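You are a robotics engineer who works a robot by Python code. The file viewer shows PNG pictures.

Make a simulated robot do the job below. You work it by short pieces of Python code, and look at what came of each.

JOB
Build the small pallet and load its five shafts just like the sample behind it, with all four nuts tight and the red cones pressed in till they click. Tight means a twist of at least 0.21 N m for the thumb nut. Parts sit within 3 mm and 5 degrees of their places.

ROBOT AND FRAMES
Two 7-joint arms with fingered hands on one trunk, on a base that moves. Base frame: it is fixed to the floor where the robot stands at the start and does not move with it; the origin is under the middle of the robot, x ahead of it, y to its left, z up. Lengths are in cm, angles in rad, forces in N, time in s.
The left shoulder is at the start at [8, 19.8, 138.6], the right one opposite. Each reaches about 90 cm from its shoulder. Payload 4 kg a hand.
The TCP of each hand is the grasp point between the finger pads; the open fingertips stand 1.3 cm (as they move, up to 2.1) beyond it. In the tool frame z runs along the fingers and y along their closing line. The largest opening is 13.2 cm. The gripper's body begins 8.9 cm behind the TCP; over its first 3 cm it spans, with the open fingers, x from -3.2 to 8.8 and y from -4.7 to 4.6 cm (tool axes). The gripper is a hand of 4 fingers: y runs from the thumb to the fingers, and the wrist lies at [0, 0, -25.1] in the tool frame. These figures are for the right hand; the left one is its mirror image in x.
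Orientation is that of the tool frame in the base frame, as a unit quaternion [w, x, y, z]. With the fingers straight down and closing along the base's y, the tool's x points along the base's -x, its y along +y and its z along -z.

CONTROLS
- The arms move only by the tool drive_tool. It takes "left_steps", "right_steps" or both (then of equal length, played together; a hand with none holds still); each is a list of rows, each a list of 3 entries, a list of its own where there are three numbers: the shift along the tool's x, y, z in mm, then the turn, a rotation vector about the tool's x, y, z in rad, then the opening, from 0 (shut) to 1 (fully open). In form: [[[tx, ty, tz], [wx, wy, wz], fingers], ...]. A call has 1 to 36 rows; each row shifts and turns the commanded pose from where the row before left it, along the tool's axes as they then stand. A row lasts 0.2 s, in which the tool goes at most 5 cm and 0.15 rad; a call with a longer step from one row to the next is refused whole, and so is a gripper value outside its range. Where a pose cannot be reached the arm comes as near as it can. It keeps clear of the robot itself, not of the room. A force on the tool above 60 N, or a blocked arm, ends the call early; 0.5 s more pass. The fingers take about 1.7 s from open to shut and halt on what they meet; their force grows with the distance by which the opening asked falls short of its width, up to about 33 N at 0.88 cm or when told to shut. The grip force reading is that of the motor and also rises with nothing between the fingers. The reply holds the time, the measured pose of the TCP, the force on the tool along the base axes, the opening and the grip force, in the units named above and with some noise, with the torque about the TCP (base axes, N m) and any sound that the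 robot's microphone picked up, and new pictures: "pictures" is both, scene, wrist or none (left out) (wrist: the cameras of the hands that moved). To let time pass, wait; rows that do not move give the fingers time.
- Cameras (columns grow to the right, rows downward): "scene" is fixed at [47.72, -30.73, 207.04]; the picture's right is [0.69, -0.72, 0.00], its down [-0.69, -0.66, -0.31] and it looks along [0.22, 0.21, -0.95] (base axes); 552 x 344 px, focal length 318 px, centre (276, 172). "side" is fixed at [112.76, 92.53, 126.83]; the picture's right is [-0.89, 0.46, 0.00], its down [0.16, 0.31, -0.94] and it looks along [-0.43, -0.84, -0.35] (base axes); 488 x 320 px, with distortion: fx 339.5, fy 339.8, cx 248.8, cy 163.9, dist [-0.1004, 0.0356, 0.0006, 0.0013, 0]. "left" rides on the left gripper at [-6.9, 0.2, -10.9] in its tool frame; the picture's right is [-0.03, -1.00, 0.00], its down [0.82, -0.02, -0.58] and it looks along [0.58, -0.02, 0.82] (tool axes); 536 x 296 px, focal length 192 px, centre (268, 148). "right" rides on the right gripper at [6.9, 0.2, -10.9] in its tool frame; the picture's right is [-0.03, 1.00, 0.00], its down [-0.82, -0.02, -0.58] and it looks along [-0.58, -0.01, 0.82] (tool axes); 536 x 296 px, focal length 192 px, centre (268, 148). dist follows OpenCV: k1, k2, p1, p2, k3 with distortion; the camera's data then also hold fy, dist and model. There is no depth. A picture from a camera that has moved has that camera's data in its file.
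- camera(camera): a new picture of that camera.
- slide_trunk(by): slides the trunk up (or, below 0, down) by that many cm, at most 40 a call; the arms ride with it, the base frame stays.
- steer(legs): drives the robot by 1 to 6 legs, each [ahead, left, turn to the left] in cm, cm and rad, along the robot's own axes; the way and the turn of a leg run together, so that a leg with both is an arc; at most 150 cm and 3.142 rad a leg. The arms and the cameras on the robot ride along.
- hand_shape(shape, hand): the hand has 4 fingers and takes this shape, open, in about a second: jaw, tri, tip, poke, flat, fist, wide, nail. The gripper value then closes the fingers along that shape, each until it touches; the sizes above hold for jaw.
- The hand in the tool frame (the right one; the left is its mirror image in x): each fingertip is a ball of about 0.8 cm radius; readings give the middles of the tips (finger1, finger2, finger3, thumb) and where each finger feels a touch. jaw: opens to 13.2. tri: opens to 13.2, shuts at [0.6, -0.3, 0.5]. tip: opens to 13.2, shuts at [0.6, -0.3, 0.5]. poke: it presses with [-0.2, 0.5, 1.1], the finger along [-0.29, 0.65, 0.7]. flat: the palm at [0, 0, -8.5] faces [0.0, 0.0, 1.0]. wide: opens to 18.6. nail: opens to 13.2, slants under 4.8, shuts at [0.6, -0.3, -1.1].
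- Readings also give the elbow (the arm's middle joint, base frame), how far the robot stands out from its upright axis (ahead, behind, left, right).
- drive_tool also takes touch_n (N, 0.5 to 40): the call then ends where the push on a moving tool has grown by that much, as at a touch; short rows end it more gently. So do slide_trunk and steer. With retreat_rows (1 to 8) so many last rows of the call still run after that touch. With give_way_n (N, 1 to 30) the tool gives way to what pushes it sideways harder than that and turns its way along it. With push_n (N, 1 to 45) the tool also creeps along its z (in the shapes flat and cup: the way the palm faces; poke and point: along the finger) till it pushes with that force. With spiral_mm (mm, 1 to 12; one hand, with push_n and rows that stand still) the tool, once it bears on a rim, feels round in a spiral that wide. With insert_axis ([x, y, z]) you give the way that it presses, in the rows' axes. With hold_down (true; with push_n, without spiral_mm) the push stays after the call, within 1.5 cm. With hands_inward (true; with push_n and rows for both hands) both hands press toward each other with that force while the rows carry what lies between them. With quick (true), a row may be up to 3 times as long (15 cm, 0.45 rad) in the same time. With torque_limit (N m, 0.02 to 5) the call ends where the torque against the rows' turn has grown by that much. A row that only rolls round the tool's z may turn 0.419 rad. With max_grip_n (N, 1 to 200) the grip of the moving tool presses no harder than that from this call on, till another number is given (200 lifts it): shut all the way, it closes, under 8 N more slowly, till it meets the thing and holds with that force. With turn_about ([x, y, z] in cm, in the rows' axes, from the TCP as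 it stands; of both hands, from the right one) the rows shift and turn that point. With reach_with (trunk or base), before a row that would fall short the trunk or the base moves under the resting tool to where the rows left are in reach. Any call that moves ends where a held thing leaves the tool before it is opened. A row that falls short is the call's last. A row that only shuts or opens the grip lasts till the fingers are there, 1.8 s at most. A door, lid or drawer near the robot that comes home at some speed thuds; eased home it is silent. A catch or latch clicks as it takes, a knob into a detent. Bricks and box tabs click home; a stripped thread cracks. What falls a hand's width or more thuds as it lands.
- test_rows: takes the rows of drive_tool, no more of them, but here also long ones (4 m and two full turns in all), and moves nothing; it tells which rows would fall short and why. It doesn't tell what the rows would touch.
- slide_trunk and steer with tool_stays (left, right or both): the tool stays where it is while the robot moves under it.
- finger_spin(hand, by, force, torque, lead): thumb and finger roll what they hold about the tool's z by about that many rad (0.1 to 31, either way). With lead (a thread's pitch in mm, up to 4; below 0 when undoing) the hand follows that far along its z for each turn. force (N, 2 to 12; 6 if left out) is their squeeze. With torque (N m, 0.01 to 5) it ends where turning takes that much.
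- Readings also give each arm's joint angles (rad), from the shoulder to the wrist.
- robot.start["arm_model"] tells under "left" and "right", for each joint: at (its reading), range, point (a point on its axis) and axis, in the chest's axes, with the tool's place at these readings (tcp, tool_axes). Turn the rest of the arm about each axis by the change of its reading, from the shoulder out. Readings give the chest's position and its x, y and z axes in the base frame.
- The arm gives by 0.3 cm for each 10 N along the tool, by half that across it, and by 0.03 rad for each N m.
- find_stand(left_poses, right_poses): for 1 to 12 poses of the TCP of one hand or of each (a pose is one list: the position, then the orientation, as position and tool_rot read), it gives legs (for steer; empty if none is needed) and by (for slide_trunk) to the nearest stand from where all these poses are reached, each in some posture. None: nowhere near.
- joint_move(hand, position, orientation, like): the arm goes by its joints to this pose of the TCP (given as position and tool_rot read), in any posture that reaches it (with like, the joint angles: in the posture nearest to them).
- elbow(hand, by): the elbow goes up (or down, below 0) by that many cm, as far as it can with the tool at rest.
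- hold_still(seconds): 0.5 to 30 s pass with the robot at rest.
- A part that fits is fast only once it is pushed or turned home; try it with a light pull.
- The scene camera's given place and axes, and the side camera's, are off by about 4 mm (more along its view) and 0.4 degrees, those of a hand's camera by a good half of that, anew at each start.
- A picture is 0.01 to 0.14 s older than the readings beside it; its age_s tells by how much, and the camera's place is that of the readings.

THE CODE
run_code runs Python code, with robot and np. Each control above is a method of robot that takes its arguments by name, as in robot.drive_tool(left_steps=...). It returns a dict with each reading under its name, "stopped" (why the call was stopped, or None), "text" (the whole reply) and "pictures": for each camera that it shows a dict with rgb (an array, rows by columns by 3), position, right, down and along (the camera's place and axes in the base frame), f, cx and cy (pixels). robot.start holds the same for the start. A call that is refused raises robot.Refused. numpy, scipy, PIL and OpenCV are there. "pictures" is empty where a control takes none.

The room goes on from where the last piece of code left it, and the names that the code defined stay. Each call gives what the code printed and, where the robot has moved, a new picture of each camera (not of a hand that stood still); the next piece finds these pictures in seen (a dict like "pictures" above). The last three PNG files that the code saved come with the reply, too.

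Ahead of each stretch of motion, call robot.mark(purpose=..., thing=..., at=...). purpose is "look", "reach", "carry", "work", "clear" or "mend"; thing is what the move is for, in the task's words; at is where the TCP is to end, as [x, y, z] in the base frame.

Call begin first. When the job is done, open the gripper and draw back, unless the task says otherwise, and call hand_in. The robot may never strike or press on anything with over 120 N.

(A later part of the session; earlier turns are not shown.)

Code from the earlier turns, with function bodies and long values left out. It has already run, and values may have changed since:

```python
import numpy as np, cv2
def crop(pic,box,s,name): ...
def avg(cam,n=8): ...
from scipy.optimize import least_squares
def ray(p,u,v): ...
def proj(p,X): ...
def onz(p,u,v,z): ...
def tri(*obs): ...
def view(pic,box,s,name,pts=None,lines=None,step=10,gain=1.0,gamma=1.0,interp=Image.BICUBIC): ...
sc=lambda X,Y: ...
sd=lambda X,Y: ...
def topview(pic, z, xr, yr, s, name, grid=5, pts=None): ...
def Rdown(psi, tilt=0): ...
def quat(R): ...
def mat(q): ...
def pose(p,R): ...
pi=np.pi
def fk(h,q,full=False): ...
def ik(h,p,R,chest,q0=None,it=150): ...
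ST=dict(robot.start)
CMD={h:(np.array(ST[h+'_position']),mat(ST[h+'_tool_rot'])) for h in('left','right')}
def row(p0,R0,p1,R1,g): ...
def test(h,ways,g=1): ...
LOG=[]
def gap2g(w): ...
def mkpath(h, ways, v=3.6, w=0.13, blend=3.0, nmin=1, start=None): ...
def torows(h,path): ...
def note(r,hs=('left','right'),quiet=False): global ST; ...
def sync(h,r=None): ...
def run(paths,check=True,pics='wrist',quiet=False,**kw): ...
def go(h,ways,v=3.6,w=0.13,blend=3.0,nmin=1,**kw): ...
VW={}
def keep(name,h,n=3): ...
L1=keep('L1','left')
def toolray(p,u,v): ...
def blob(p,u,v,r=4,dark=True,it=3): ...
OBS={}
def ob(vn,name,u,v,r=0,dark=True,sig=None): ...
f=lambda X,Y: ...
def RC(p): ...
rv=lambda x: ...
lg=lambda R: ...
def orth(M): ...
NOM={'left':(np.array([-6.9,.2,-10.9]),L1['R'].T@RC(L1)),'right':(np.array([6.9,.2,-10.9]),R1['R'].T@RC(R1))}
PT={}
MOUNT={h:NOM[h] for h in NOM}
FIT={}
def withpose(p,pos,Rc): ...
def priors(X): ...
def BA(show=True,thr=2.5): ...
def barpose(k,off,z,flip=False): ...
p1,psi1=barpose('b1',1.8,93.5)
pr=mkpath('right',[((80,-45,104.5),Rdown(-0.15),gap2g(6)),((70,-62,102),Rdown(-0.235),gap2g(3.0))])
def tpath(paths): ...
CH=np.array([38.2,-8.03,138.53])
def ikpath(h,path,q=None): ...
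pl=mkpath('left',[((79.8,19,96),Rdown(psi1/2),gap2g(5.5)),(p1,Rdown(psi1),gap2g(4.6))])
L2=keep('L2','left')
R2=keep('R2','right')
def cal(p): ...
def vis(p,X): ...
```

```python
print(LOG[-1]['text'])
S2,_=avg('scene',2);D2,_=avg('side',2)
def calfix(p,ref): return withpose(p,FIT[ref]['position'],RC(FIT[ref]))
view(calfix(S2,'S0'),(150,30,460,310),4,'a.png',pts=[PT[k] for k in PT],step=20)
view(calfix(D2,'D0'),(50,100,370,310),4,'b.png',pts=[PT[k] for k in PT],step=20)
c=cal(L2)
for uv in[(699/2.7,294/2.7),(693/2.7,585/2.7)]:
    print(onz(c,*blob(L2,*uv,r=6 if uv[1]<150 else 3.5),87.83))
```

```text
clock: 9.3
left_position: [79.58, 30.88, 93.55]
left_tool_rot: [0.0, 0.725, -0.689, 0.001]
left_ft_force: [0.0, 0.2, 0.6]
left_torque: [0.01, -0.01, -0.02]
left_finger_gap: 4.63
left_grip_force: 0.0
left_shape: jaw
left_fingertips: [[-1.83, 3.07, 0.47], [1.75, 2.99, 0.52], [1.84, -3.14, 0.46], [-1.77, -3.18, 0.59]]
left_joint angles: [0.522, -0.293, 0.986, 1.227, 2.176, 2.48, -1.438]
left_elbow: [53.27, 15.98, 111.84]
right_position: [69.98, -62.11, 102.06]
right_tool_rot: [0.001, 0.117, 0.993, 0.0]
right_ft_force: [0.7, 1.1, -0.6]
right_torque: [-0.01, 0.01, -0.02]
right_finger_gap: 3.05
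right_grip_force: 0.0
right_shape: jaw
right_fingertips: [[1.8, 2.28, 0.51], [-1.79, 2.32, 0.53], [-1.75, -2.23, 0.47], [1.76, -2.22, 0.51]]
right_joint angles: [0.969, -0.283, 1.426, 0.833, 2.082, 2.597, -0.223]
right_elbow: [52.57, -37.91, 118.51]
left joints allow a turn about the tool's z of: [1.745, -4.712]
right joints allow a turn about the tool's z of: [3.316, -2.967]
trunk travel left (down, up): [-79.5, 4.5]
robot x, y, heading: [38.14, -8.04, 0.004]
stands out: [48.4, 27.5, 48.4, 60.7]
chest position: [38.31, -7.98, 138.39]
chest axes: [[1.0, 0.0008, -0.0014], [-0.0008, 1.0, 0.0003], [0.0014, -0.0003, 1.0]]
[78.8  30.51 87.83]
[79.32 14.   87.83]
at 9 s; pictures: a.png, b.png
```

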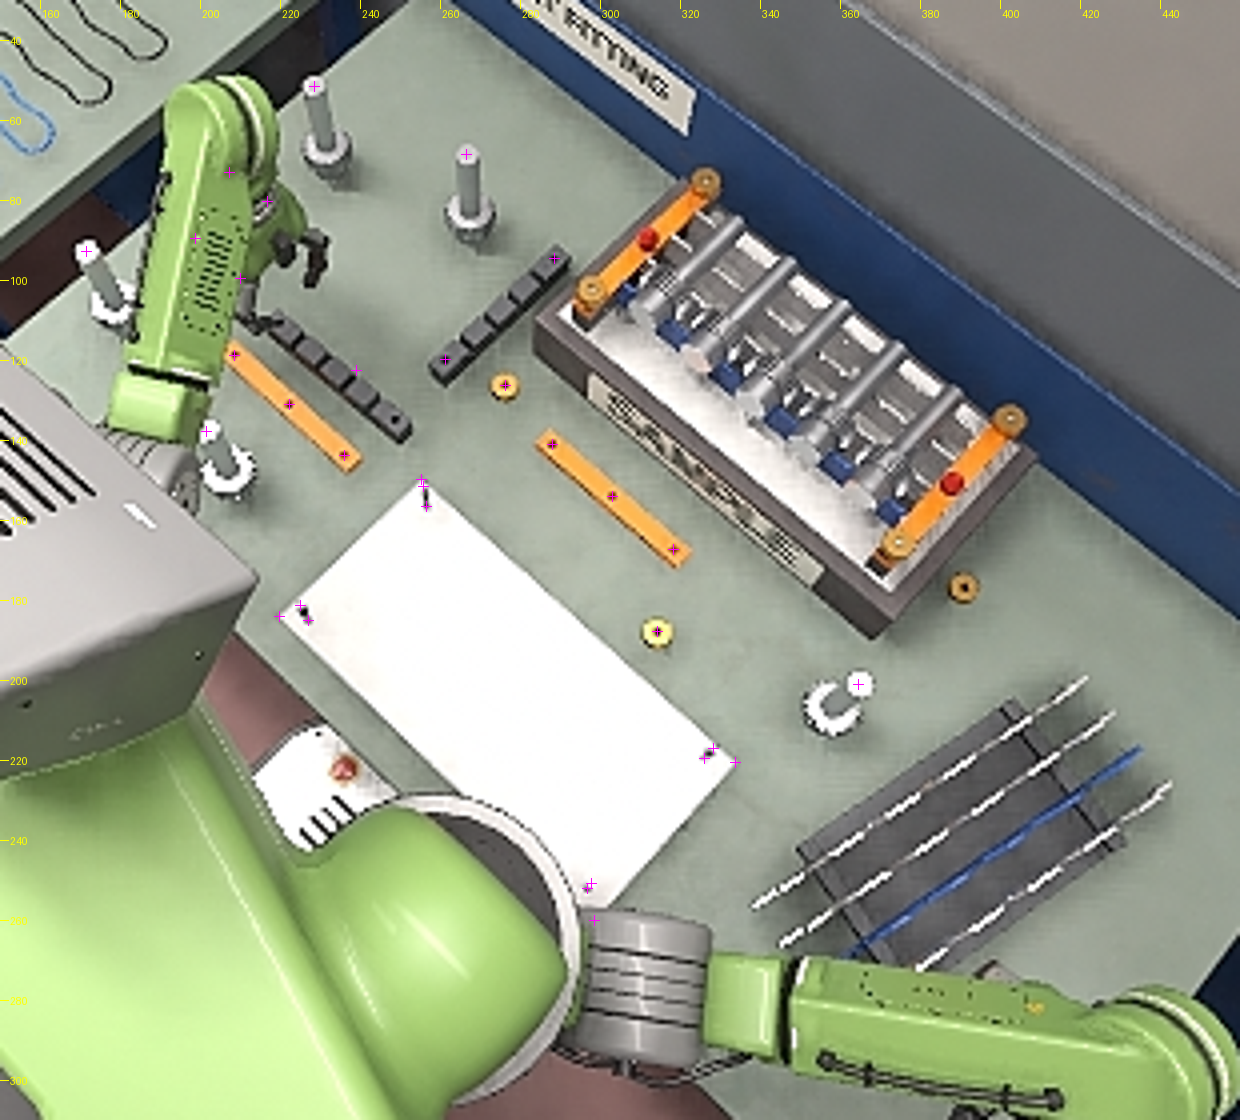

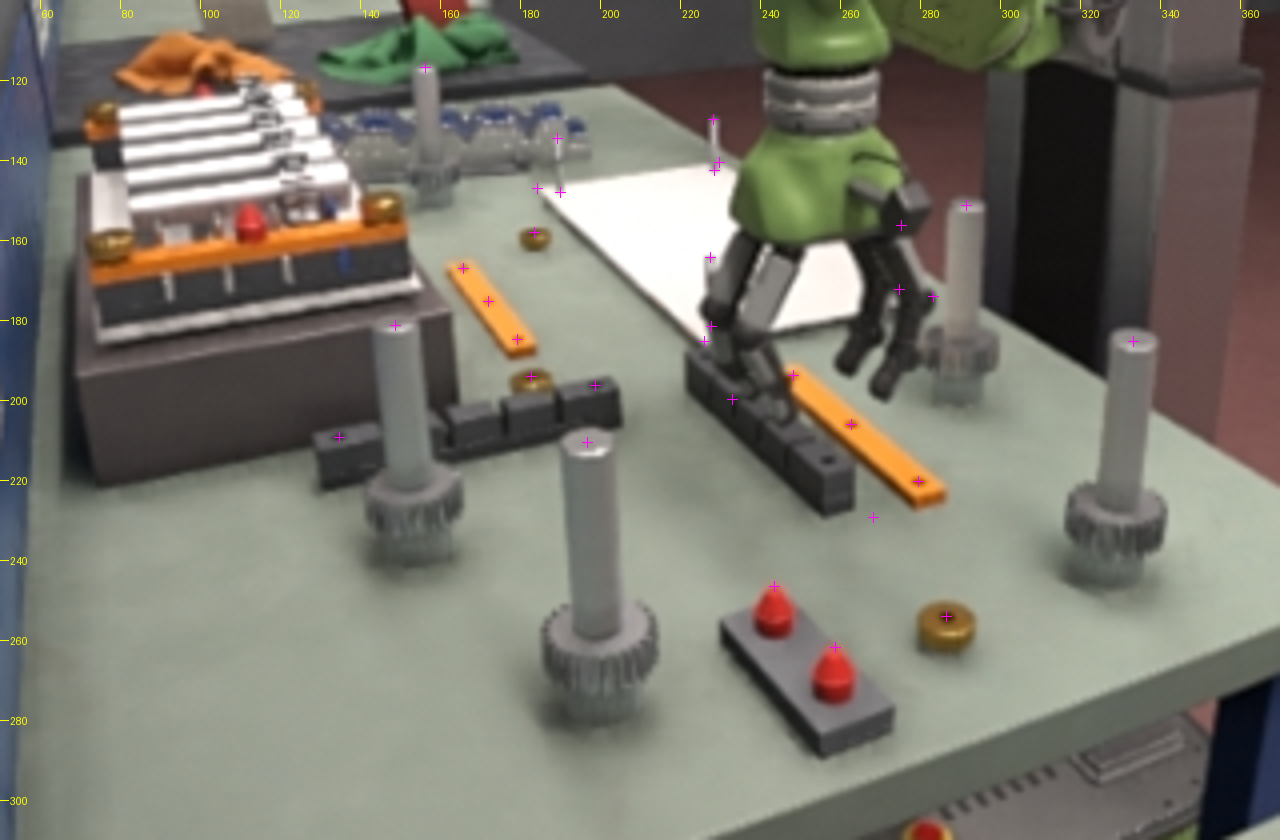

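```python
f=lambda X,Y:(X/2.7,Y/2.7)
ob('L2','o1a',*f(554,215),r=6);ob('L2','o1m',*f(574,403),r=3.5);ob('L2','o1b',*f(588,528),r=3.5);ob('L2','B1a',*f(699,294),r=6.5);ob('L2','B1b',*f(693,585),r=3.8)
ob('L2','b2a',*f(851,582),r=4);ob('L2','b2b',*f(1152,597),r=4);ob('L2','n2',*f(867,624),r=3);ob('L2','o2a',*f(821,677),r=3);ob('L2','pBL',*f(652,615));ob('L2','s2',*f(85,743),sig=1.5)
ob('R2','pBR',*f(1309,188),sig=.7);ob('R2','s5',*f(1424,526),sig=1.5)
VW['S2']=S2
def tipcheck(p,box,name,s=7):
    c=cal(p); L=[]
    for t in p['tips']:
        X=p['tcp']+p['R']@t; d=X-c['position']; d/=np.linalg.norm(d); a=np.cross(d,[1,0.3,0.2]);a/=np.linalg.norm(a);b=np.cross(d,a)
        L.append([X+0.8*(a*np.cos(th)+b*np.sin(th)) for th in np.linspace(0,2*pi,40)])
    view(c,box,s,name,lines=L)
ob('S0','B1b',*blob(S2,248.7,134.8,r=1.6),sig=.3); ob('D0','B1a',50+828/4,100+460/4)
BA()
tipcheck(L2,(180,85,360,185),'a.png');tipcheck(R2,(180,85,360,185),'b.png');tipcheck(L1,(180,85,360,185),'c.png')
for n in sorted(PT): print(n,PT[n],end='; ')
```

```text
cost 55.7 dof 178
left mount [ -7.25   0.2  -11.03] [-3.   0.9 -3. ]
right mount [  6.95   0.24 -10.79] [2.  0.3 2.7]
L1 fit-read [ 0.04  0.01 -0.02] [-0.8 -0.2 -0.5] fit-cmd (array([ 0.04,  0.01, -0.02]), array([-0.8, -0.2, -0.5]))
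L2 fit-read [0.   0.03 0.  ] [-0.9  0.8  0.5] fit-cmd (array([-0.19, -0.02,  0.05]), array([-2.3, -0.7, -4. ]))
R0 fit-read [-0.   -0.14 -0.02] [ 0.4 -0.2 -0.2] fit-cmd 
R1 fit-read [ 0.03 -0.02  0.01] [ 0.2 -0.2  0.7] fit-cmd (array([ 0.03, -0.02,  0.01]), array([ 0.2, -0.2,  0.7]))
R2 fit-read [-0.02  0.06  0.02] [ 0.2  0.4 -0.1] fit-cmd (array([-0.04, -0.05,  0.08]), array([-0. , -1.6,  0.3]))
B1a [78.76 30.66 87.84]; B1b [79.29 14.03 87.79]; b1a [79.55 37.42 87.84]; b1b [80.47 20.88 87.84]; b2a [87.6  15.01 87.84]; b2b [104.17  14.95  87.84]; c1 [87.42 47.41 88.52]; c2 [87.74 41.8  88.52]; n1 [79.89 45.33 86.47]; n2 [90.26  9.03 86.47]; n3 [ 81.23 -20.03  86.47]; o1a [73.47 32.33 85.84]; o1b [73.44 15.76 85.84]; o1m [73.45 24.05 85.84]; o2a [88.94  1.04 85.84]; o2b [ 88.94 -15.52  85.84]; o2m [88.94 -7.24 85.85]; pBL [76.87  8.09 86.02]; pBR [ 76.79 -33.91  86.02]; pFL [56.92  8.13 86.02]; pFR [ 56.85 -33.87  86.02]; s1 [68.43 44.19 98.72]; s2 [63.59 21.75 98.72]; s3 [96.82 41.85 98.72]; s4 [101.69  25.1   98.72]; s5 [ 86.28 -37.    98.72]; tBL [75.17  5.65 91.56]; tBR [ 75.11 -31.46  91.56]; tFL [58.61  5.68 91.56]; tFR [ 58.54 -31.43  91.56]; uBL [75.17  5.65 86.02]; uBR [ 75.11 -31.46  86.02]; uFL [58.61  5.68 86.02]; uFR [ 58.54 -31.43  86.02];
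at 9 s; pictures: a.png, b.png, c.png
```

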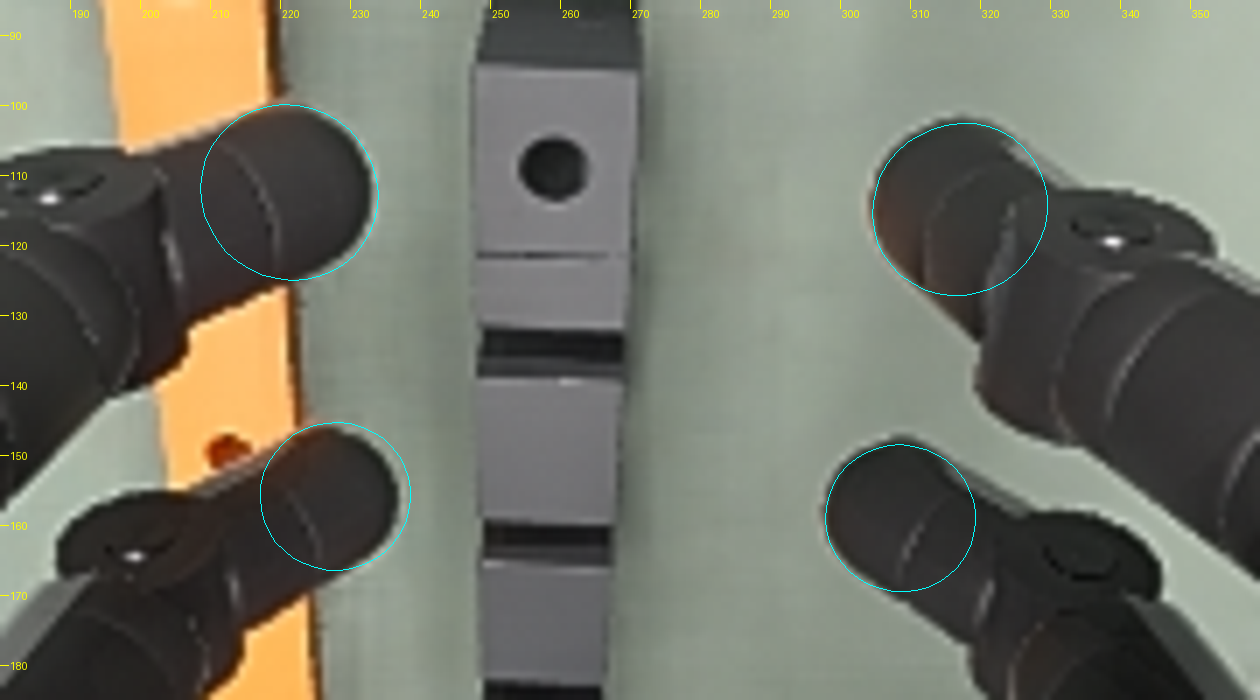

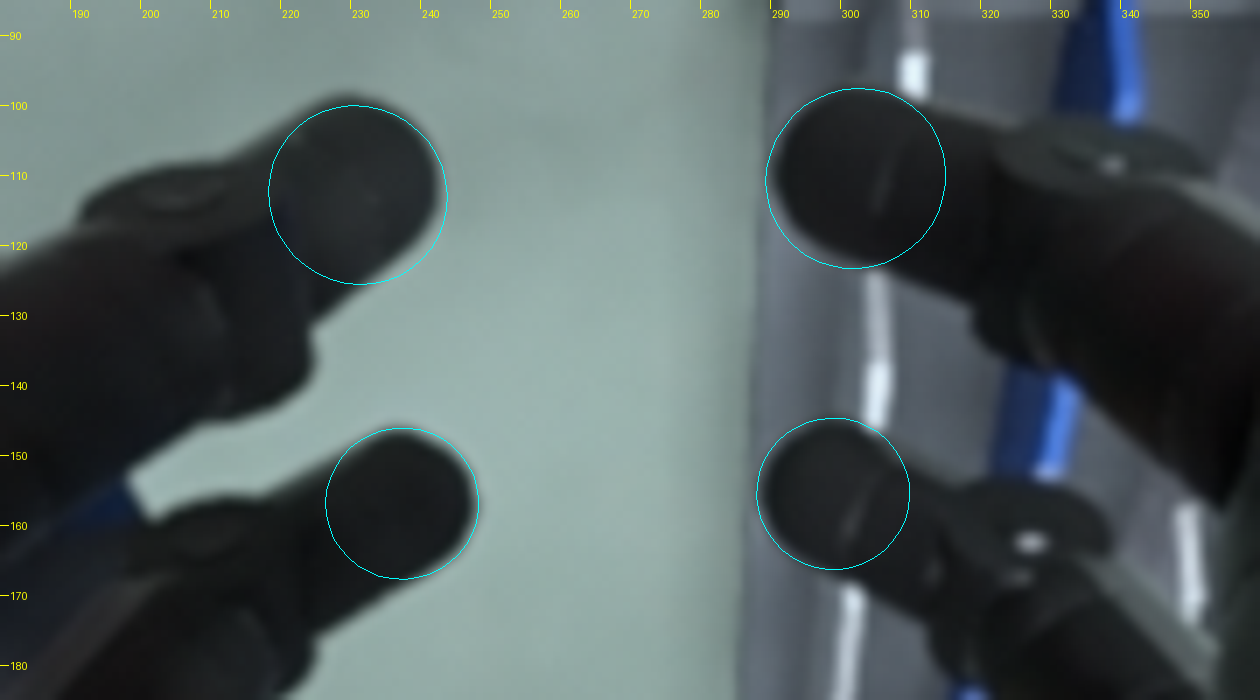

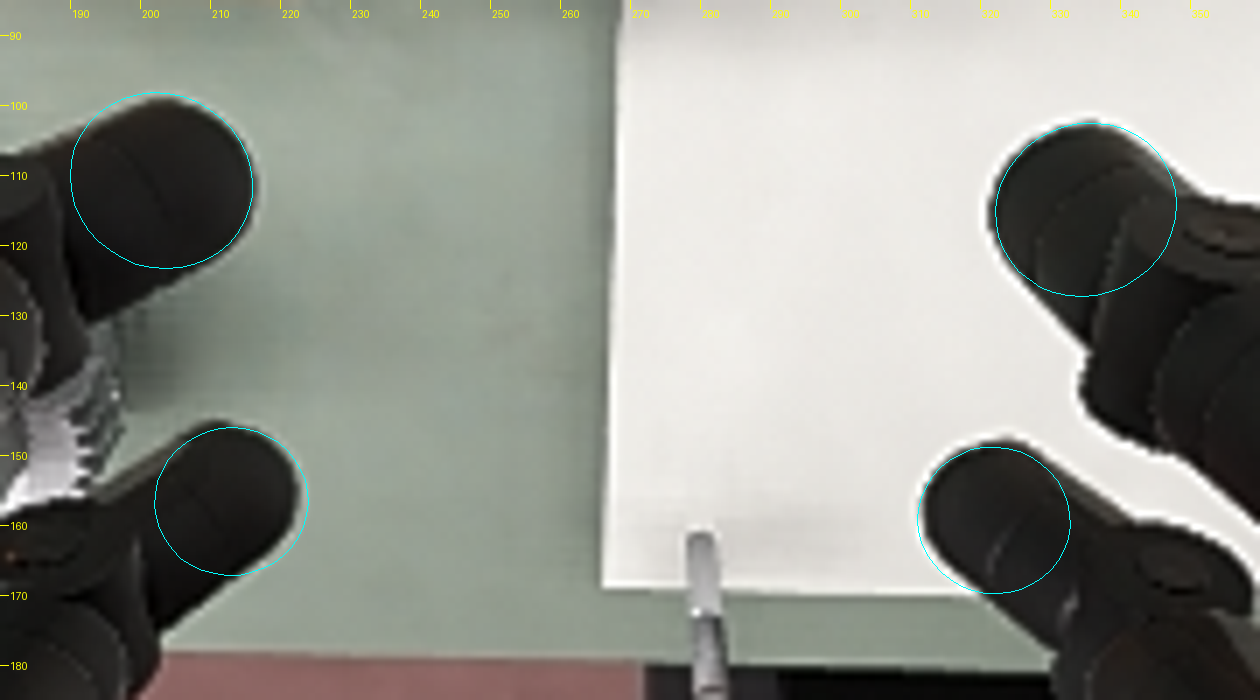

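```python
def rebase(h,vn): CMD[h]=(FIT[vn]['tcp'].copy(),FIT[vn]['R'].copy())
def grip(h,gap,**kw):
    p,R=CMD[h]; kw.setdefault('pics',None)
    return run({h:[(p,R,gap2g(gap))]},check=False,**kw)
rebase('left','L2')
p1,psi1=barpose('B1',1.8,87.45); print(p1,psi1)
robot.mark(purpose='reach',thing='slotted bar',at=p1.tolist())
r=go('left',[(p1+[0,0,3.5],Rdown(psi1),gap2g(4.0)),(p1,Rdown(psi1),gap2g(4.0))],v=2.5,blend=2)
L3=keep('L3','left')
view(cal(L3),(130,0,410,230),5,'a.png',step=20,pts=[PT[k] for k in PT if vis(L3,PT[k])])
```

```text
[78.97 24.14 87.45] 1.602804794947489
left t 11.7 p [79.09 24.26 87.49] dcmd [0.12 0.12 0.04] drot(mrad) [3. 0. 5.] F [0.5, 0.4, 0.0] T [-0.02, 0.0, -0.02] gap 4.05 grip 0.0
{"left joints allow a turn about the tool's z of": [1.92, -4.189]}
L3 cam in tool [ -6.85   0.22 -10.69] [[-0.0253, -0.9997, -0.0001], [0.8151, -0.0206, -0.579], [0.5787, -0.0147, 0.8154]]
at 12 s; pictures: scene, left, side, a.png
```

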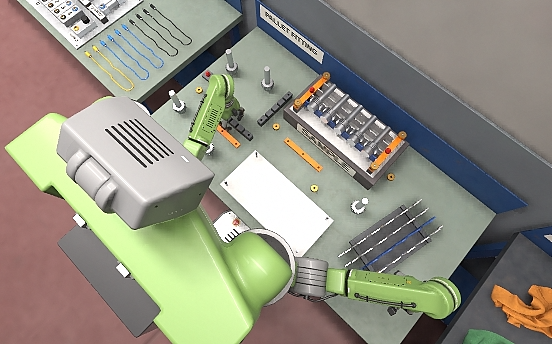

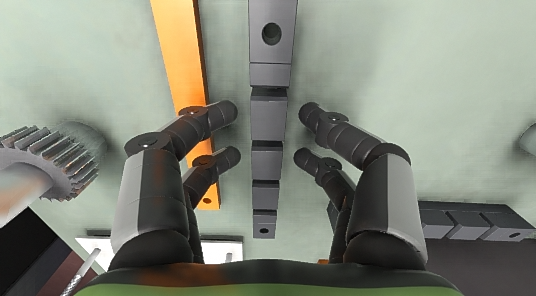

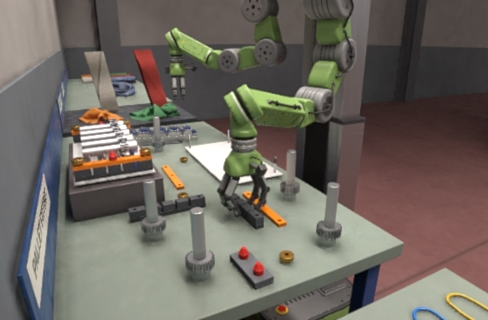

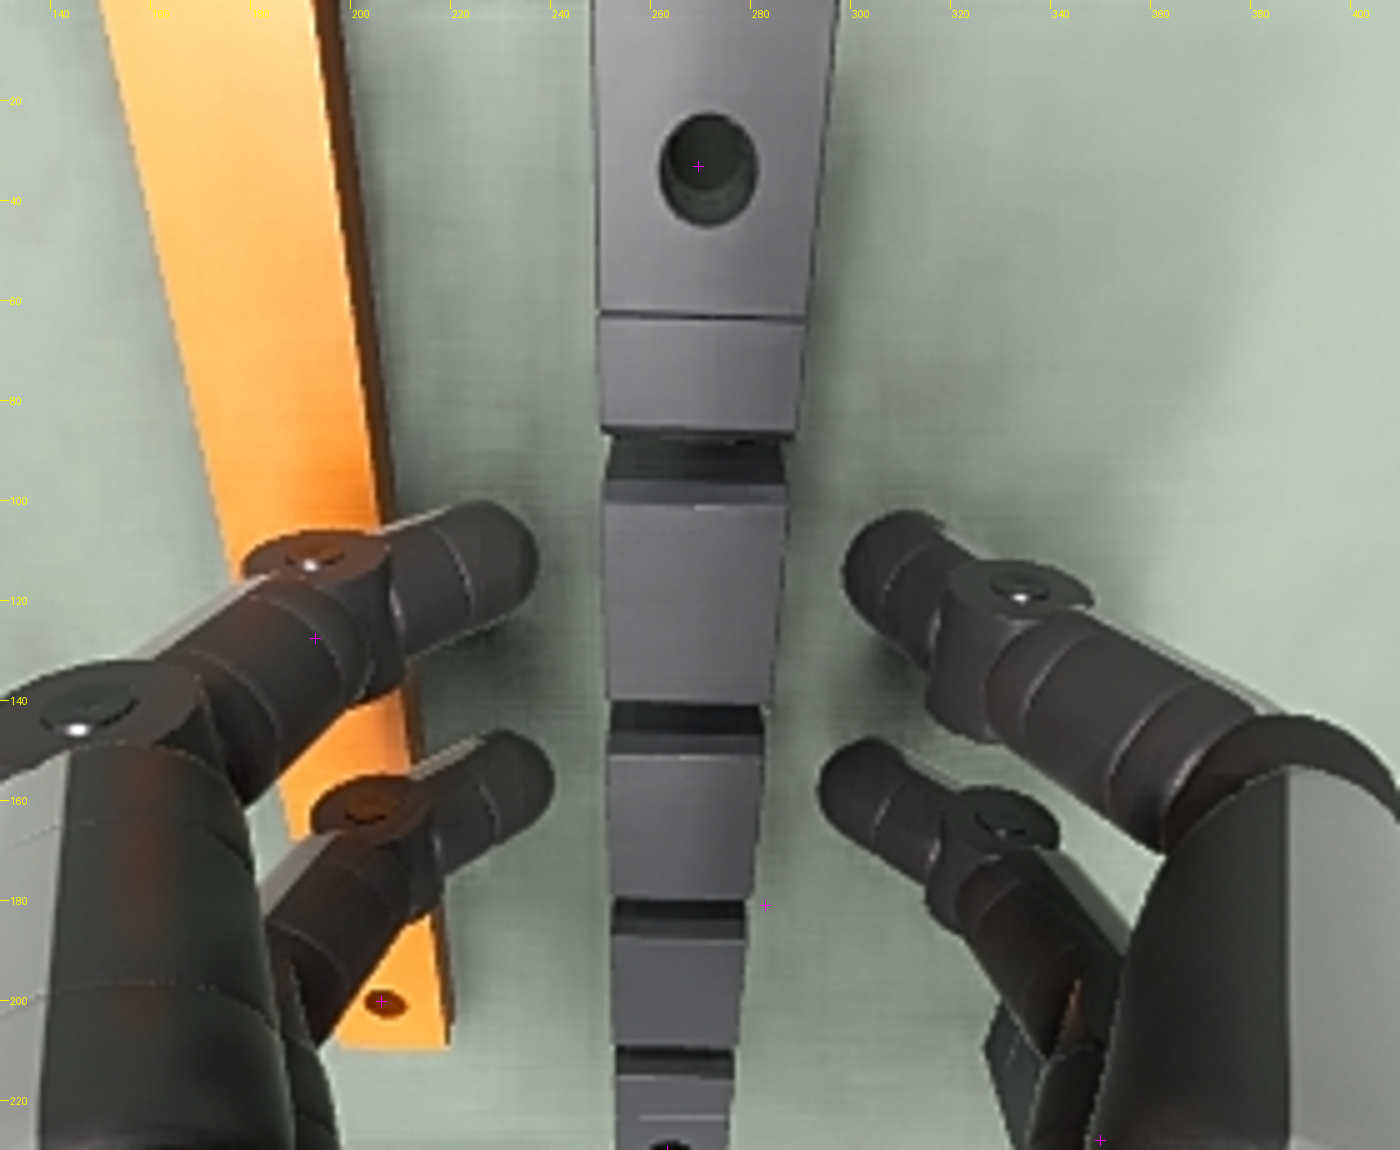

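```python
f=lambda X,Y:(130+X/5,Y/5)
ob('L3','B1a',*f(709,170),sig=.4);ob('L3','B1b',*f(668,1150),r=4.5);ob('L3','o1b',*f(385,1003),r=5.5);ob('L3','b2b',515.5,234.5,r=6)
r=grip('left',0,max_grip_n=25); print(r['text'])
L4=keep('L4','left')
sd_=(PT['tBL']-PT['tFL']); psiL=np.arctan2(sd_[1],sd_[0]); cL=(PT['tBL']+PT['tFL'])/2
tgt=np.r_[cL[:2]+1.8*np.array([np.cos(psiL),np.sin(psiL)]),94.7]
robot.mark(purpose='carry',thing='slotted bar',at=[float(tgt[0]),float(tgt[1]),88.3])
r=go('left',[((p1[0],p1[1],95.5),None),((77,12,95.5),Rdown(0.9)),(tgt,Rdown(psiL))],v=3.0,w=0.11)
L5=keep('L5','left'); print(ST['left_fingertips'])
view(cal(L4),(130,0,410,260),4.5,'a.png',step=20,pts=[PT[k] for k in PT if vis(L4,PT[k])])
view(cal(L5),(0,0,536,296),2.7,'b.png',step=20,pts=[PT[k] for k in PT if vis(L5,PT[k])])
view(cal(L5),(230,0,310,70),14,'c.png',step=10,pts=[PT[k] for k in PT if vis(L5,PT[k])])
```

```text
left t 13.2 p [79.16 24.28 87.36] dcmd [ 0.19  0.14 -0.09] drot(mrad) [3. 0. 5.] F [1.2, -0.9, -0.4] T [0.04, -0.01, -0.08] gap 1.7 grip 25.3
{'left_mean force': [0.13, -0.04, 0.3], 'left_touch': [[-1.8, 1.17, 0.51], [1.79, 1.21, 0.47], [1.79, -0.97, 0.41], [-1.8, -0.99, 0.49]], 'right_mean force': [-0.14, -0.01, 0.16], "left joints allow a turn about the tool's z of": [1.92, -4.189]}
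clock: 13.2
left_position: [79.16, 24.28, 87.36]
left_tool_rot: [-0.001, 0.72, -0.694, -0.001]
left_ft_force: [1.2, -0.9, -0.4]
left_mean force: [0.13, -0.04, 0.3]
left_torque: [0.04, -0.01, -0.08]
left_finger_gap: 1.7
left_grip_force: 25.3
left_shape: jaw
left_fingertips: [[-1.78, 1.8, 0.48], [1.79, 1.69, 0.51], [1.88, -1.49, 0.57], [-1.72, -1.62, 0.49]]
left_touch: [[-1.8, 1.17, 0.51], [1.79, 1.21, 0.47], [1.79, -0.97, 0.41], [-1.8, -0.99, 0.49]]
left_joint angles: [0.363, -0.346, 0.785, 1.368, 2.32, 2.271, -1.15]
left_elbow: [50.44, 13.4, 109.04]
right_position: [69.89, -62.02, 102.06]
right_tool_rot: [0.001, 0.117, 0.993, 0.0]
right_ft_force: [0.0, -0.3, 1.1]
right_mean force: [-0.14, -0.01, 0.16]
right_torque: [-0.02, 0.02, 0.0]
right_finger_gap: 3.05
right_grip_force: 0.1
right_shape: jaw
right_fingertips: [[1.8, 2.28, 0.51], [-1.79, 2.32, 0.53], [-1.75, -2.23, 0.47], [1.76, -2.22, 0.51]]
right_joint angles: [0.969, -0.281, 1.426, 0.831, 2.082, 2.599, -0.225]
right_elbow: [53.0, -37.81, 118.9]
left joints allow a turn about the tool's z of: [1.92, -4.189]
trunk travel left (down, up): [-79.5, 4.5]
robot x, y, heading: [38.14, -8.04, 0.004]
stands out: [46.9, 27.5, 41.7, 60.8]
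chest position: [38.32, -8.01, 138.39]
chest axes: [[1.0, 0.0008, -0.0015], [-0.0008, 1.0, 0.0005], [0.0015, -0.0005, 1.0]]
L4 cam in tool [ -6.85   0.24 -10.77] [[-0.0252, -0.9997, 0.0005], [0.8151, -0.0208, -0.579], [0.5788, -0.0141, 0.8154]]
left t 17.6 p [68.78  5.55 94.52] dcmd [ 0.09 -0.11 -0.18] drot(mrad) [4. 2. 6.] F [-0.5, 0.2, -3.0] T [0.01, -0.05, -0.02] gap 1.78 grip 25.0
{'left_touch': [[-1.77, 1.17, 0.38], [1.89, 1.21, 0.48], [1.81, -0.99, 0.35], [-1.8, -1.03, 0.49]], "left joints allow a turn about the tool's z of": [0.873, -5.585]}
L5 cam in tool [ -6.92   0.25 -10.84] [[-0.025, -0.9997, 0.0031], [0.8147, -0.0222, -0.5796], [0.5795, -0.0119, 0.8149]]
[[-1.75, 1.73, 0.36], [1.79, 1.69, 0.51], [1.77, -1.45, 0.44], [-1.83, -1.44, 0.47]]
at 18 s; pictures: scene, left, side, a.png, b.png, c.png
```

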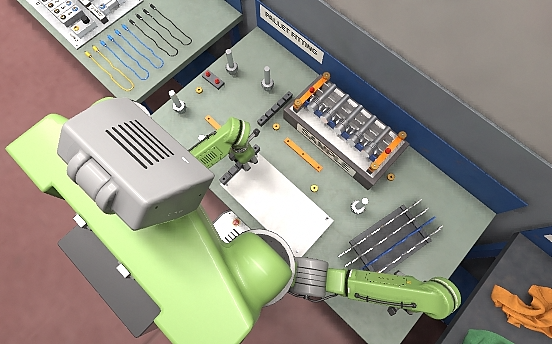

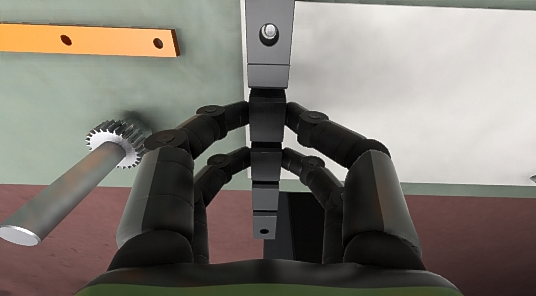

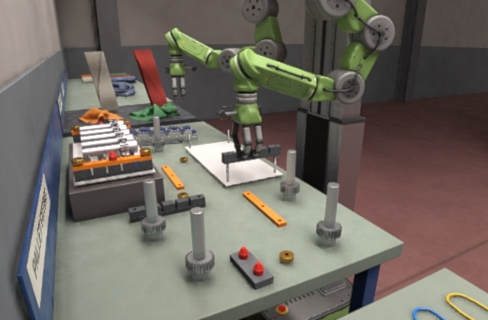

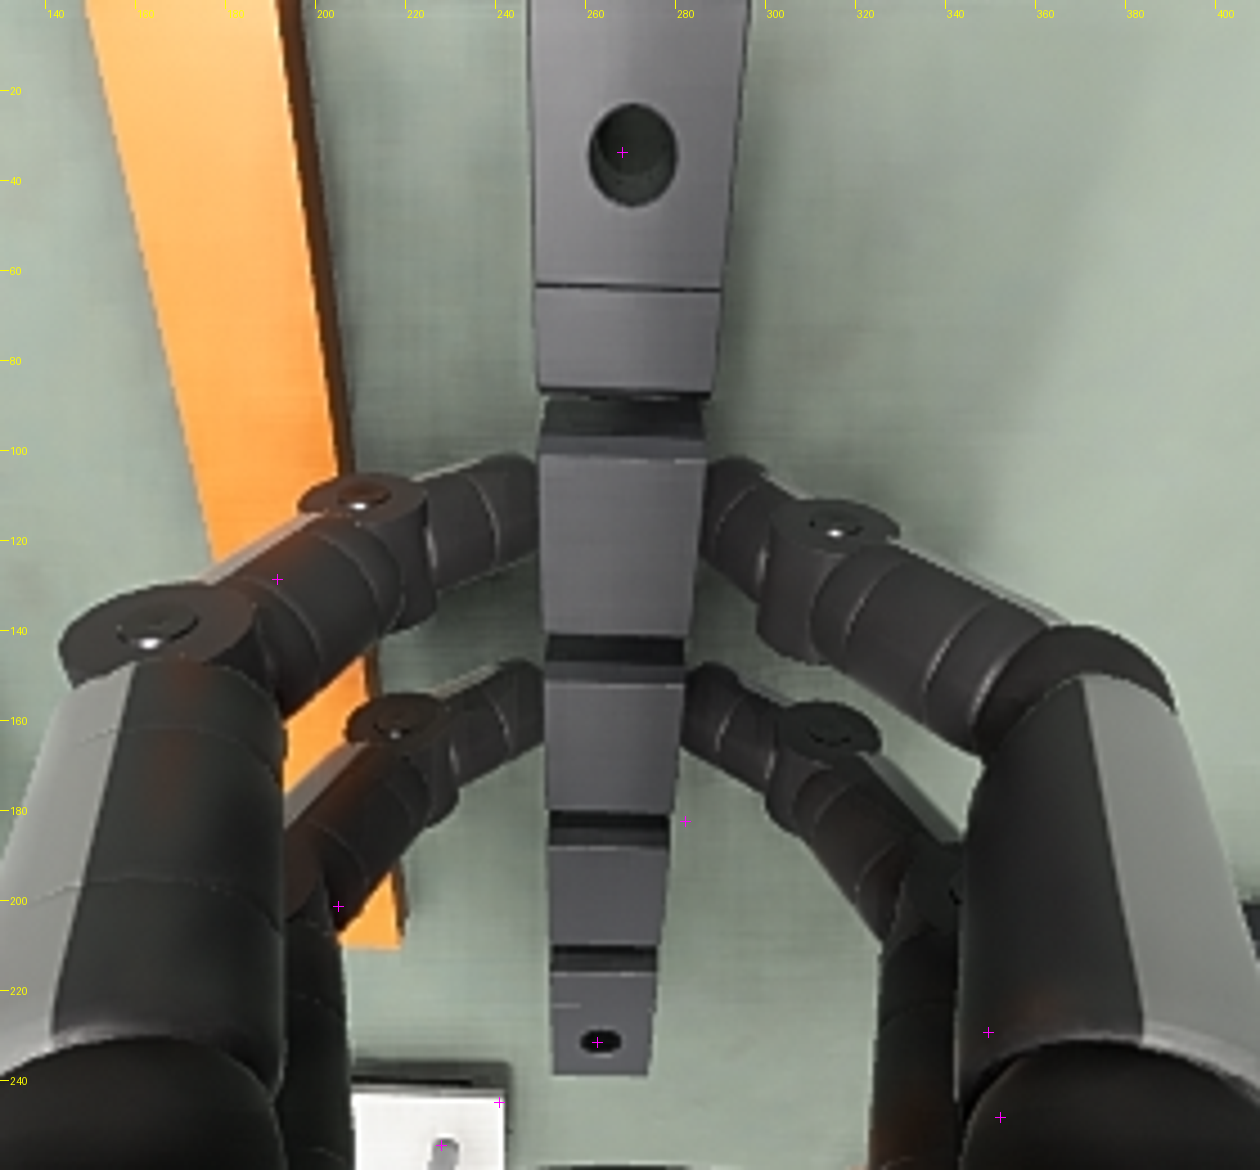

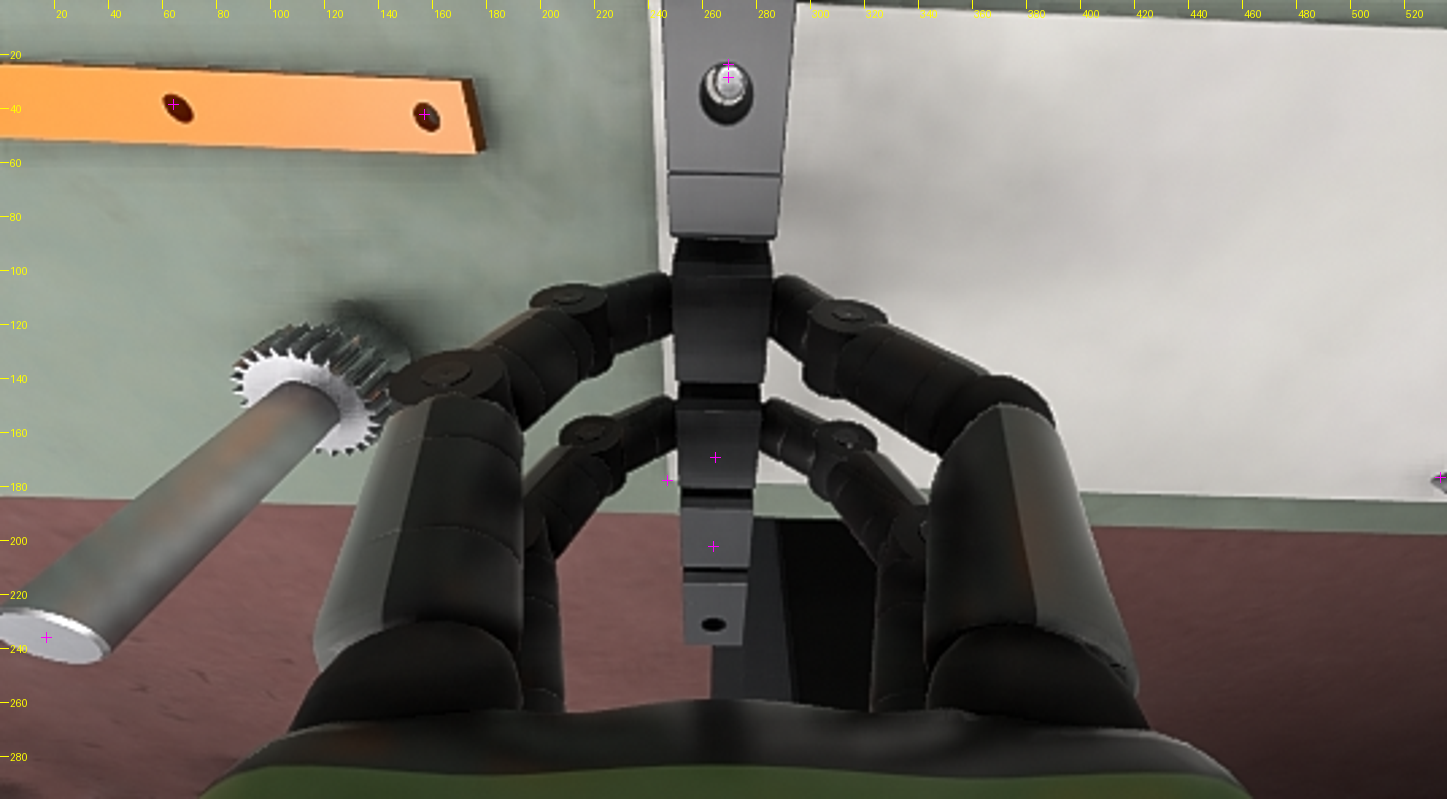

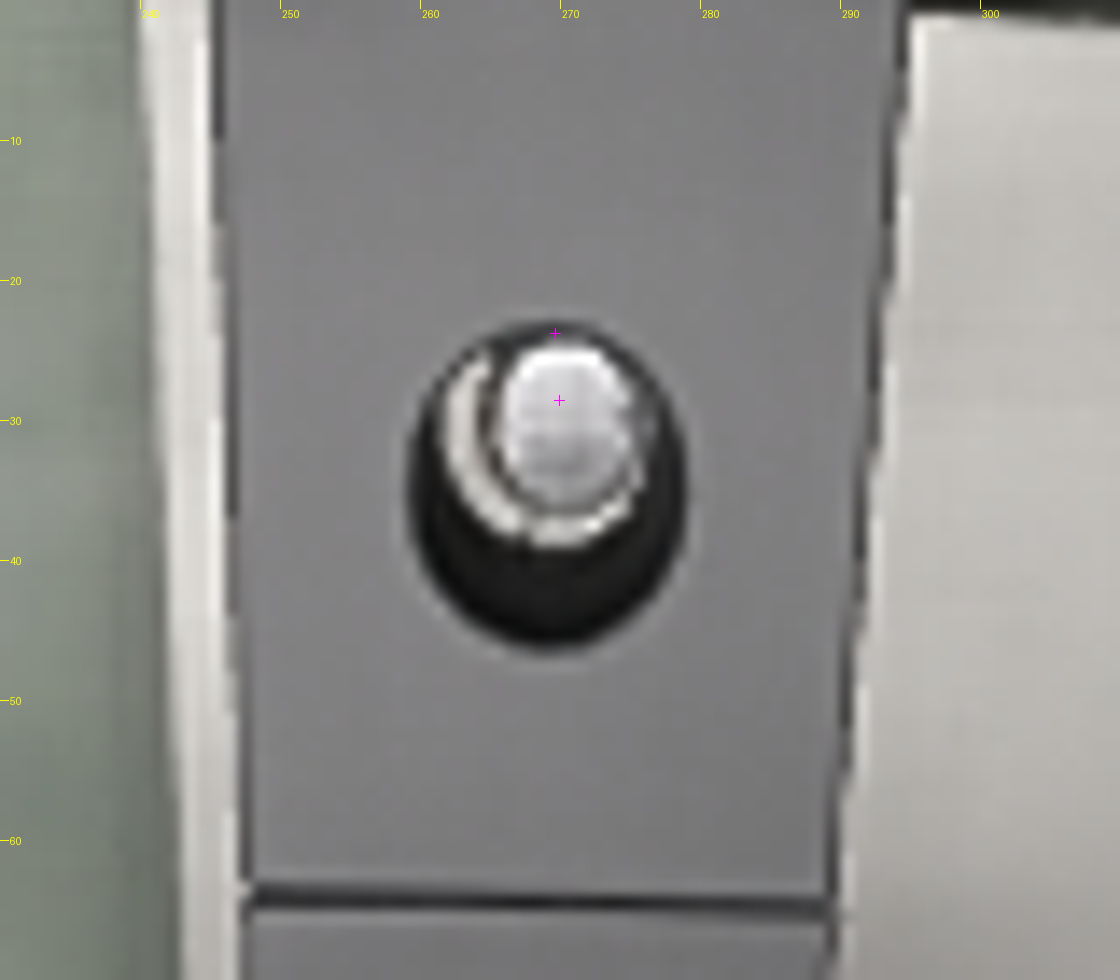

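```python
from scipy.ndimage import map_coordinates, gaussian_filter1d
LINES={}
def edgepts(p,A,B,ts,hw=3.0,sign=0,thr=8,chan=None):
    g=p['rgb'].astype(float); g=g.mean(2) if chan is None else g@np.array(chan); out=[]
    a,b=proj(p,A),proj(p,B)
    for t in ts:
        X=A+(B-A)*t; c=proj(p,X); tg=proj(p,X+(B-A)*1e-3)-c; tg/=np.linalg.norm(tg); n=np.array([-tg[1],tg[0]])
        if not(3<c[0]<g.shape[1]-3 and 2<c[1]<g.shape[0]-3): continue
        s=np.arange(-hw-1,hw+1.01,.1)
        pr=np.mean([map_coordinates(g,[c[1]+s*n[1]+k*tg[1]-.5,c[0]+s*n[0]+k*tg[0]-.5],order=1,mode='nearest') for k in(-2,-1,0,1,2)],0)
        d=gaussian_filter1d(pr,5,order=1)*10; d=np.abs(d) if sign==0 else d*sign; d[:10]=0;d[-10:]=0
        i=d.argmax()
        if d[i]>thr and 10<i<len(s)-11: out.append(c+s[i]*n)
    return np.array(out)
def linres(c,A,B,uv):
    n=np.cross(A-c['position'],B-c['position']); l=np.array([n@c['right'],n@c['down'],n@c['along']])
    return (l[0]*(uv[:,0]-c['cx'])+l[1]*(uv[:,1]-c['cy'])+l[2]*c['f'])/np.hypot(l[0],l[1])
def resect(vn,verbose=True,sp=.08,sr=.002):
    p=VW[vn];h=p['hand']; o=[(PT[n],*OBS[(v,n)]) for v,n in OBS if v==vn and n in PT]
    def mk(x):
        t=p['tcp']+x[:3];R=rv(x[3:])@p['R']; c=withpose(p,t+R@MOUNT[h][0],R@MOUNT[h][1]); c['tcp']=t;c['R']=R; return c
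    def fun(x):
        c=mk(x); r=list(x[:3]/sp)+list(x[3:]/sr)+list((c['tcp']+c['R']@NOM[h][0]-p['position'])/.1)+list(lg(c['R']@NOM[h][1]@RC(p).T)/.002)
        for X,u,v,sg in o: r+=list((proj(c,X)-[u,v])/sg)
        for a,b,uv in LINES.get(vn,[]): r+=list(linres(c,PT[a],PT[b],uv)/(.15*np.sqrt(len(uv))+.1))
        return np.array(r)
    s=least_squares(fun,np.zeros(6),x_scale=[.1,.1,.1,.002,.002,.002],loss='soft_l1',f_scale=2); c=mk(s.x); FIT[vn]=c
    if verbose:
        print(vn,'tcp',c['tcp'],'fit-read',s.x[:3],np.round(1000*s.x[3:],1),'fit-cmd',c['tcp']-p['cmd'][0],np.round(1000*lg(c['R']@p['cmd'][1].T),1))
        print('  res',[(n,np.round(proj(c,PT[n])-OBS[(v,n)][:2],1).tolist()) for v,n in OBS if v==vn and n in PT],[(a+b,np.round(linres(c,PT[a],PT[b],uv),1).tolist()) for a,b,uv in LINES.get(vn,[])])
    return c
def addline(vn,a,b,ts,**kw):
    uv=edgepts(FIT.get(vn) or cal(VW[vn]),PT[a],PT[b],ts,**kw)
    if len(uv): LINES[vn]=[l for l in LINES.get(vn,[]) if l[:2]!=(a,b)]+[(a,b,uv)]
    return uv
f=lambda X,Y:(X/2.7,Y/2.7)
ob('L5','o1m',*f(178,108),r=8);ob('L5','o1b',*f(427,117),r=7);ob('L5','tBL',230+566/14,424/14,sig=.4);ob('L5','s2',*f(50,636),sig=1.5)
BA()
addline('L5','pBL','pBR',np.linspace(.1,.55,6)); addline('L5','pFL','pFR',np.linspace(.58,.9,5)); addline('L5','pBL','pFL',np.linspace(.05,.35,5),hw=2.5)
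c=resect('L5'); c3=FIT['L3']
print('bar top in tool at grasp',c3['R'].T@(PT['B1a']-c3['tcp']),c3['R'].T@(PT['B1b']-c3['tcp']))
def intool(h,u,v,z):
    o,Rm=MOUNT[h]; d=Rm@np.array([(u-268)/192.4,(v-148)/192.4,1]); return o+d*(z-o[2])/d[2]
for p in(L3,L4,L5):
    a=blob(p,270,34.5,r=13.5) if p is not L5 else (230+547/14,488/14); b=blob(p,263.7,231.3,r=6)
    print(a,b,intool('left',*a,-.38),intool('left',*b,-.38))
print('studs in tool',c['R'].T@(PT['tBL']-c['tcp']),c['R'].T@(PT['tFL']-c['tcp']))
for n in ('tBL','tFL','tBR','tFR'): print(n,PT[n],end='; ')
```

```text
cost 65.7 dof 206
left mount [ -7.32   0.22 -11.03] [-3.6 -0.  -3.2]
right mount [  6.94   0.25 -10.78] [2.  0.4 2.7]
L1 fit-read [ 0.   -0.   -0.02] [-1.4 -0.6 -0.1] fit-cmd (array([ 0.  , -0.  , -0.02]), array([-1.4, -0.6, -0.1]))
L2 fit-read [ 0.04  0.02 -0.  ] [-0.1  0.1  0.7] fit-cmd (array([-0.14, -0.04,  0.05]), array([-1.5, -1.4, -3.9]))
L3 fit-read [-0.05 -0.01 -0.07] [-0.7 -0.3  0.2] fit-cmd (array([ 0.07,  0.11, -0.03]), array([ 2.2, -0.3,  4.9]))
L5 fit-read [0.05 0.02 0.01] [ 1.5  0.7 -0.6] fit-cmd (array([ 0.14, -0.08, -0.17]), array([5.5, 2.7, 5.2]))
R0 fit-read [-0.01 -0.14 -0.02] [ 0.4 -0.2 -0.2] fit-cmd 
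R1 fit-read [ 0.04 -0.01  0.01] [ 0.3 -0.2  0.7] fit-cmd (array([ 0.04, -0.01,  0.01]), array([ 0.3, -0.2,  0.7]))
R2 fit-read [-0.01  0.05  0.02] [ 0.2  0.4 -0.2] fit-cmd (array([-0.03, -0.06,  0.08]), array([-0.1, -1.6,  0.3]))
L5 tcp [68.84  5.56 94.54] fit-read [0.06 0.01 0.02] [ 1.7  1.4 -0.3] fit-cmd [ 0.15 -0.09 -0.16] [5.7 3.4 5.5]
  res [('o1m', [-0.1, -0.1]), ('o1b', [0.0, -0.0]), ('tBL', [-0.1, 0.2]), ('s2', [0.3, 0.3])] [('pBLpBR', [0.2, 0.3, 0.1, -0.2, -0.1]), ('pFLpFR', [0.1, -0.0, -0.1, 0.2, -0.2]), ('pBLpFL', [0.0, -0.1, 0.1, 0.2, 0.0])]
bar top in tool at grasp [-6.45  0.03 -0.37] [10.2   0.14 -0.36]
(np.float64(271.7), np.float64(33.87)) (np.float64(264.16), np.float64(230.81)) [-6.45  0.03 -0.38] [10.16  0.14 -0.38]
(np.float64(270.8), np.float64(34.44)) (np.float64(263.56), np.float64(231.48)) [-6.43  0.07 -0.38] [10.28  0.19 -0.38]
(269.07142857142856, 34.857142857142854) (np.float64(264.36), np.float64(231.48)) [-6.41  0.15 -0.38] [10.28  0.12 -0.38]
studs in tool [-6.36  0.06  2.98] [10.22  0.15  3.03]
tBL [75.19  5.67 91.54]; tFL [58.61  5.7  91.54]; tBR [ 75.12 -31.45  91.54]; tFR [ 58.54 -31.42  91.54];
at 18 s; pictures: none, as the robot has not moved
```

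```python
def align2(c,ha,hb,A,B):
    # tool pose (level) that puts tool points ha,hb over world points A,B
    R=c['R']; d=R@(ha-hb); psi=np.arctan2(R[1,1],R[0,1])-pi/2
    dpsi=np.arctan2(*(A-B)[1::-1])-np.arctan2(d[1],d[0]); dpsi=(dpsi+pi)%(2*pi)-pi
    R2=Rdown(psi+dpsi); t=(A+B)/2-R2@(ha+hb)/2
    return t,R2,dpsi
rebase('left','L5')
t,R_,dp=align2(c,np.array([-6.41,.15,2.24]),np.array([10.2,.12,2.24]),PT['tBL'],PT['tFL']); print(t,dp,c['tcp'])
robot.mark(purpose='carry',thing='slotted bar',at=[float(t[0]),float(t[1]),88.3])
g=0.0
path=[(np.r_[t[:2],z],R_,g) for z in (94.3,94.15,94.0,93.8,93.6,93.3,92.9,92.4,91.9,91.4,90.9,90.4,89.9,89.4,89.0,88.7,88.45,88.25,88.1,87.95,87.8)]
r=run({'left':path},touch_n=5)
print(r['text'])
```

```text
[68.79  5.54 93.78] -0.007300837998378995 [68.84  5.56 94.54]
left t 22.1 p [68.89  5.63 88.45] dcmd [0.1  0.09 0.65] drot(mrad) [-0. -4. -2.] F [-0.5, 0.6, -1.0] T [-0.01, 0.02, 0.02] gap 1.79 grip 24.7
STOPPED stopped in row 20 (left hand): the force on the tool changed by as much as was asked; the commanded pose now lies on the row's line, as far along as the tool got
{'left_touch': [[-1.82, 1.22, 0.46], [1.72, 1.27, 0.4], [1.74, -1.01, 0.39], [-1.82, -1.01, 0.53]], "left joints allow a turn about the tool's z of": [1.047, -5.236], 'stopped in row 20 (left hand)': "the force on the tool changed by as much as was asked; the commanded pose now lies on the row's line, as far along as the tool got"}
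clock: 22.1
left_position: [68.89, 5.63, 88.45]
left_tool_rot: [0.002, 0.003, 1.0, 0.0]
left_ft_force: [-0.5, 0.6, -1.0]
left_torque: [-0.01, 0.02, 0.02]
left_finger_gap: 1.79
left_grip_force: 24.7
left_shape: jaw
left_fingertips: [[-1.75, 1.73, 0.36], [1.77, 1.59, 0.31], [1.77, -1.45, 0.44], [-1.83, -1.44, 0.47]]
left_touch: [[-1.82, 1.22, 0.46], [1.72, 1.27, 0.4], [1.74, -1.01, 0.39], [-1.82, -1.01, 0.53]]
left_joint angles: [-0.262, -0.88, 1.009, 1.637, 2.367, 2.197, -2.091]
left_elbow: [39.04, 13.73, 111.28]
right_position: [69.86, -62.04, 102.05]
right_tool_rot: [0.001, 0.117, 0.993, 0.001]
right_ft_force: [0.6, 0.5, 0.5]
right_torque: [0.03, -0.01, 0.01]
right_finger_gap: 3.05
right_grip_force: 0.1
right_shape: jaw
right_fingertips: [[1.8, 2.28, 0.51], [-1.79, 2.32, 0.53], [-1.75, -2.23, 0.47], [1.76, -2.22, 0.51]]
right_joint angles: [0.969, -0.284, 1.445, 0.812, 2.087, 2.59, -0.218]
right_elbow: [53.09, -37.86, 118.82]
left joints allow a turn about the tool's z of: [1.047, -5.236]
trunk travel left (down, up): [-79.2, 4.8]
robot x, y, heading: [38.14, -8.04, 0.004]
stands out: [40.2, 27.5, 29.7, 60.8]
chest position: [38.11, -8.13, 138.2]
chest axes: [[1.0, 0.0008, -0.0009], [-0.0008, 1.0, 0.0008], [0.0009, -0.0008, 1.0]]
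stopped in row 20 (left hand): the force on the tool changed by as much as was asked; the commanded pose now lies on the row's line, as far along as the tool got
at 22 s; pictures: scene, left, side
```

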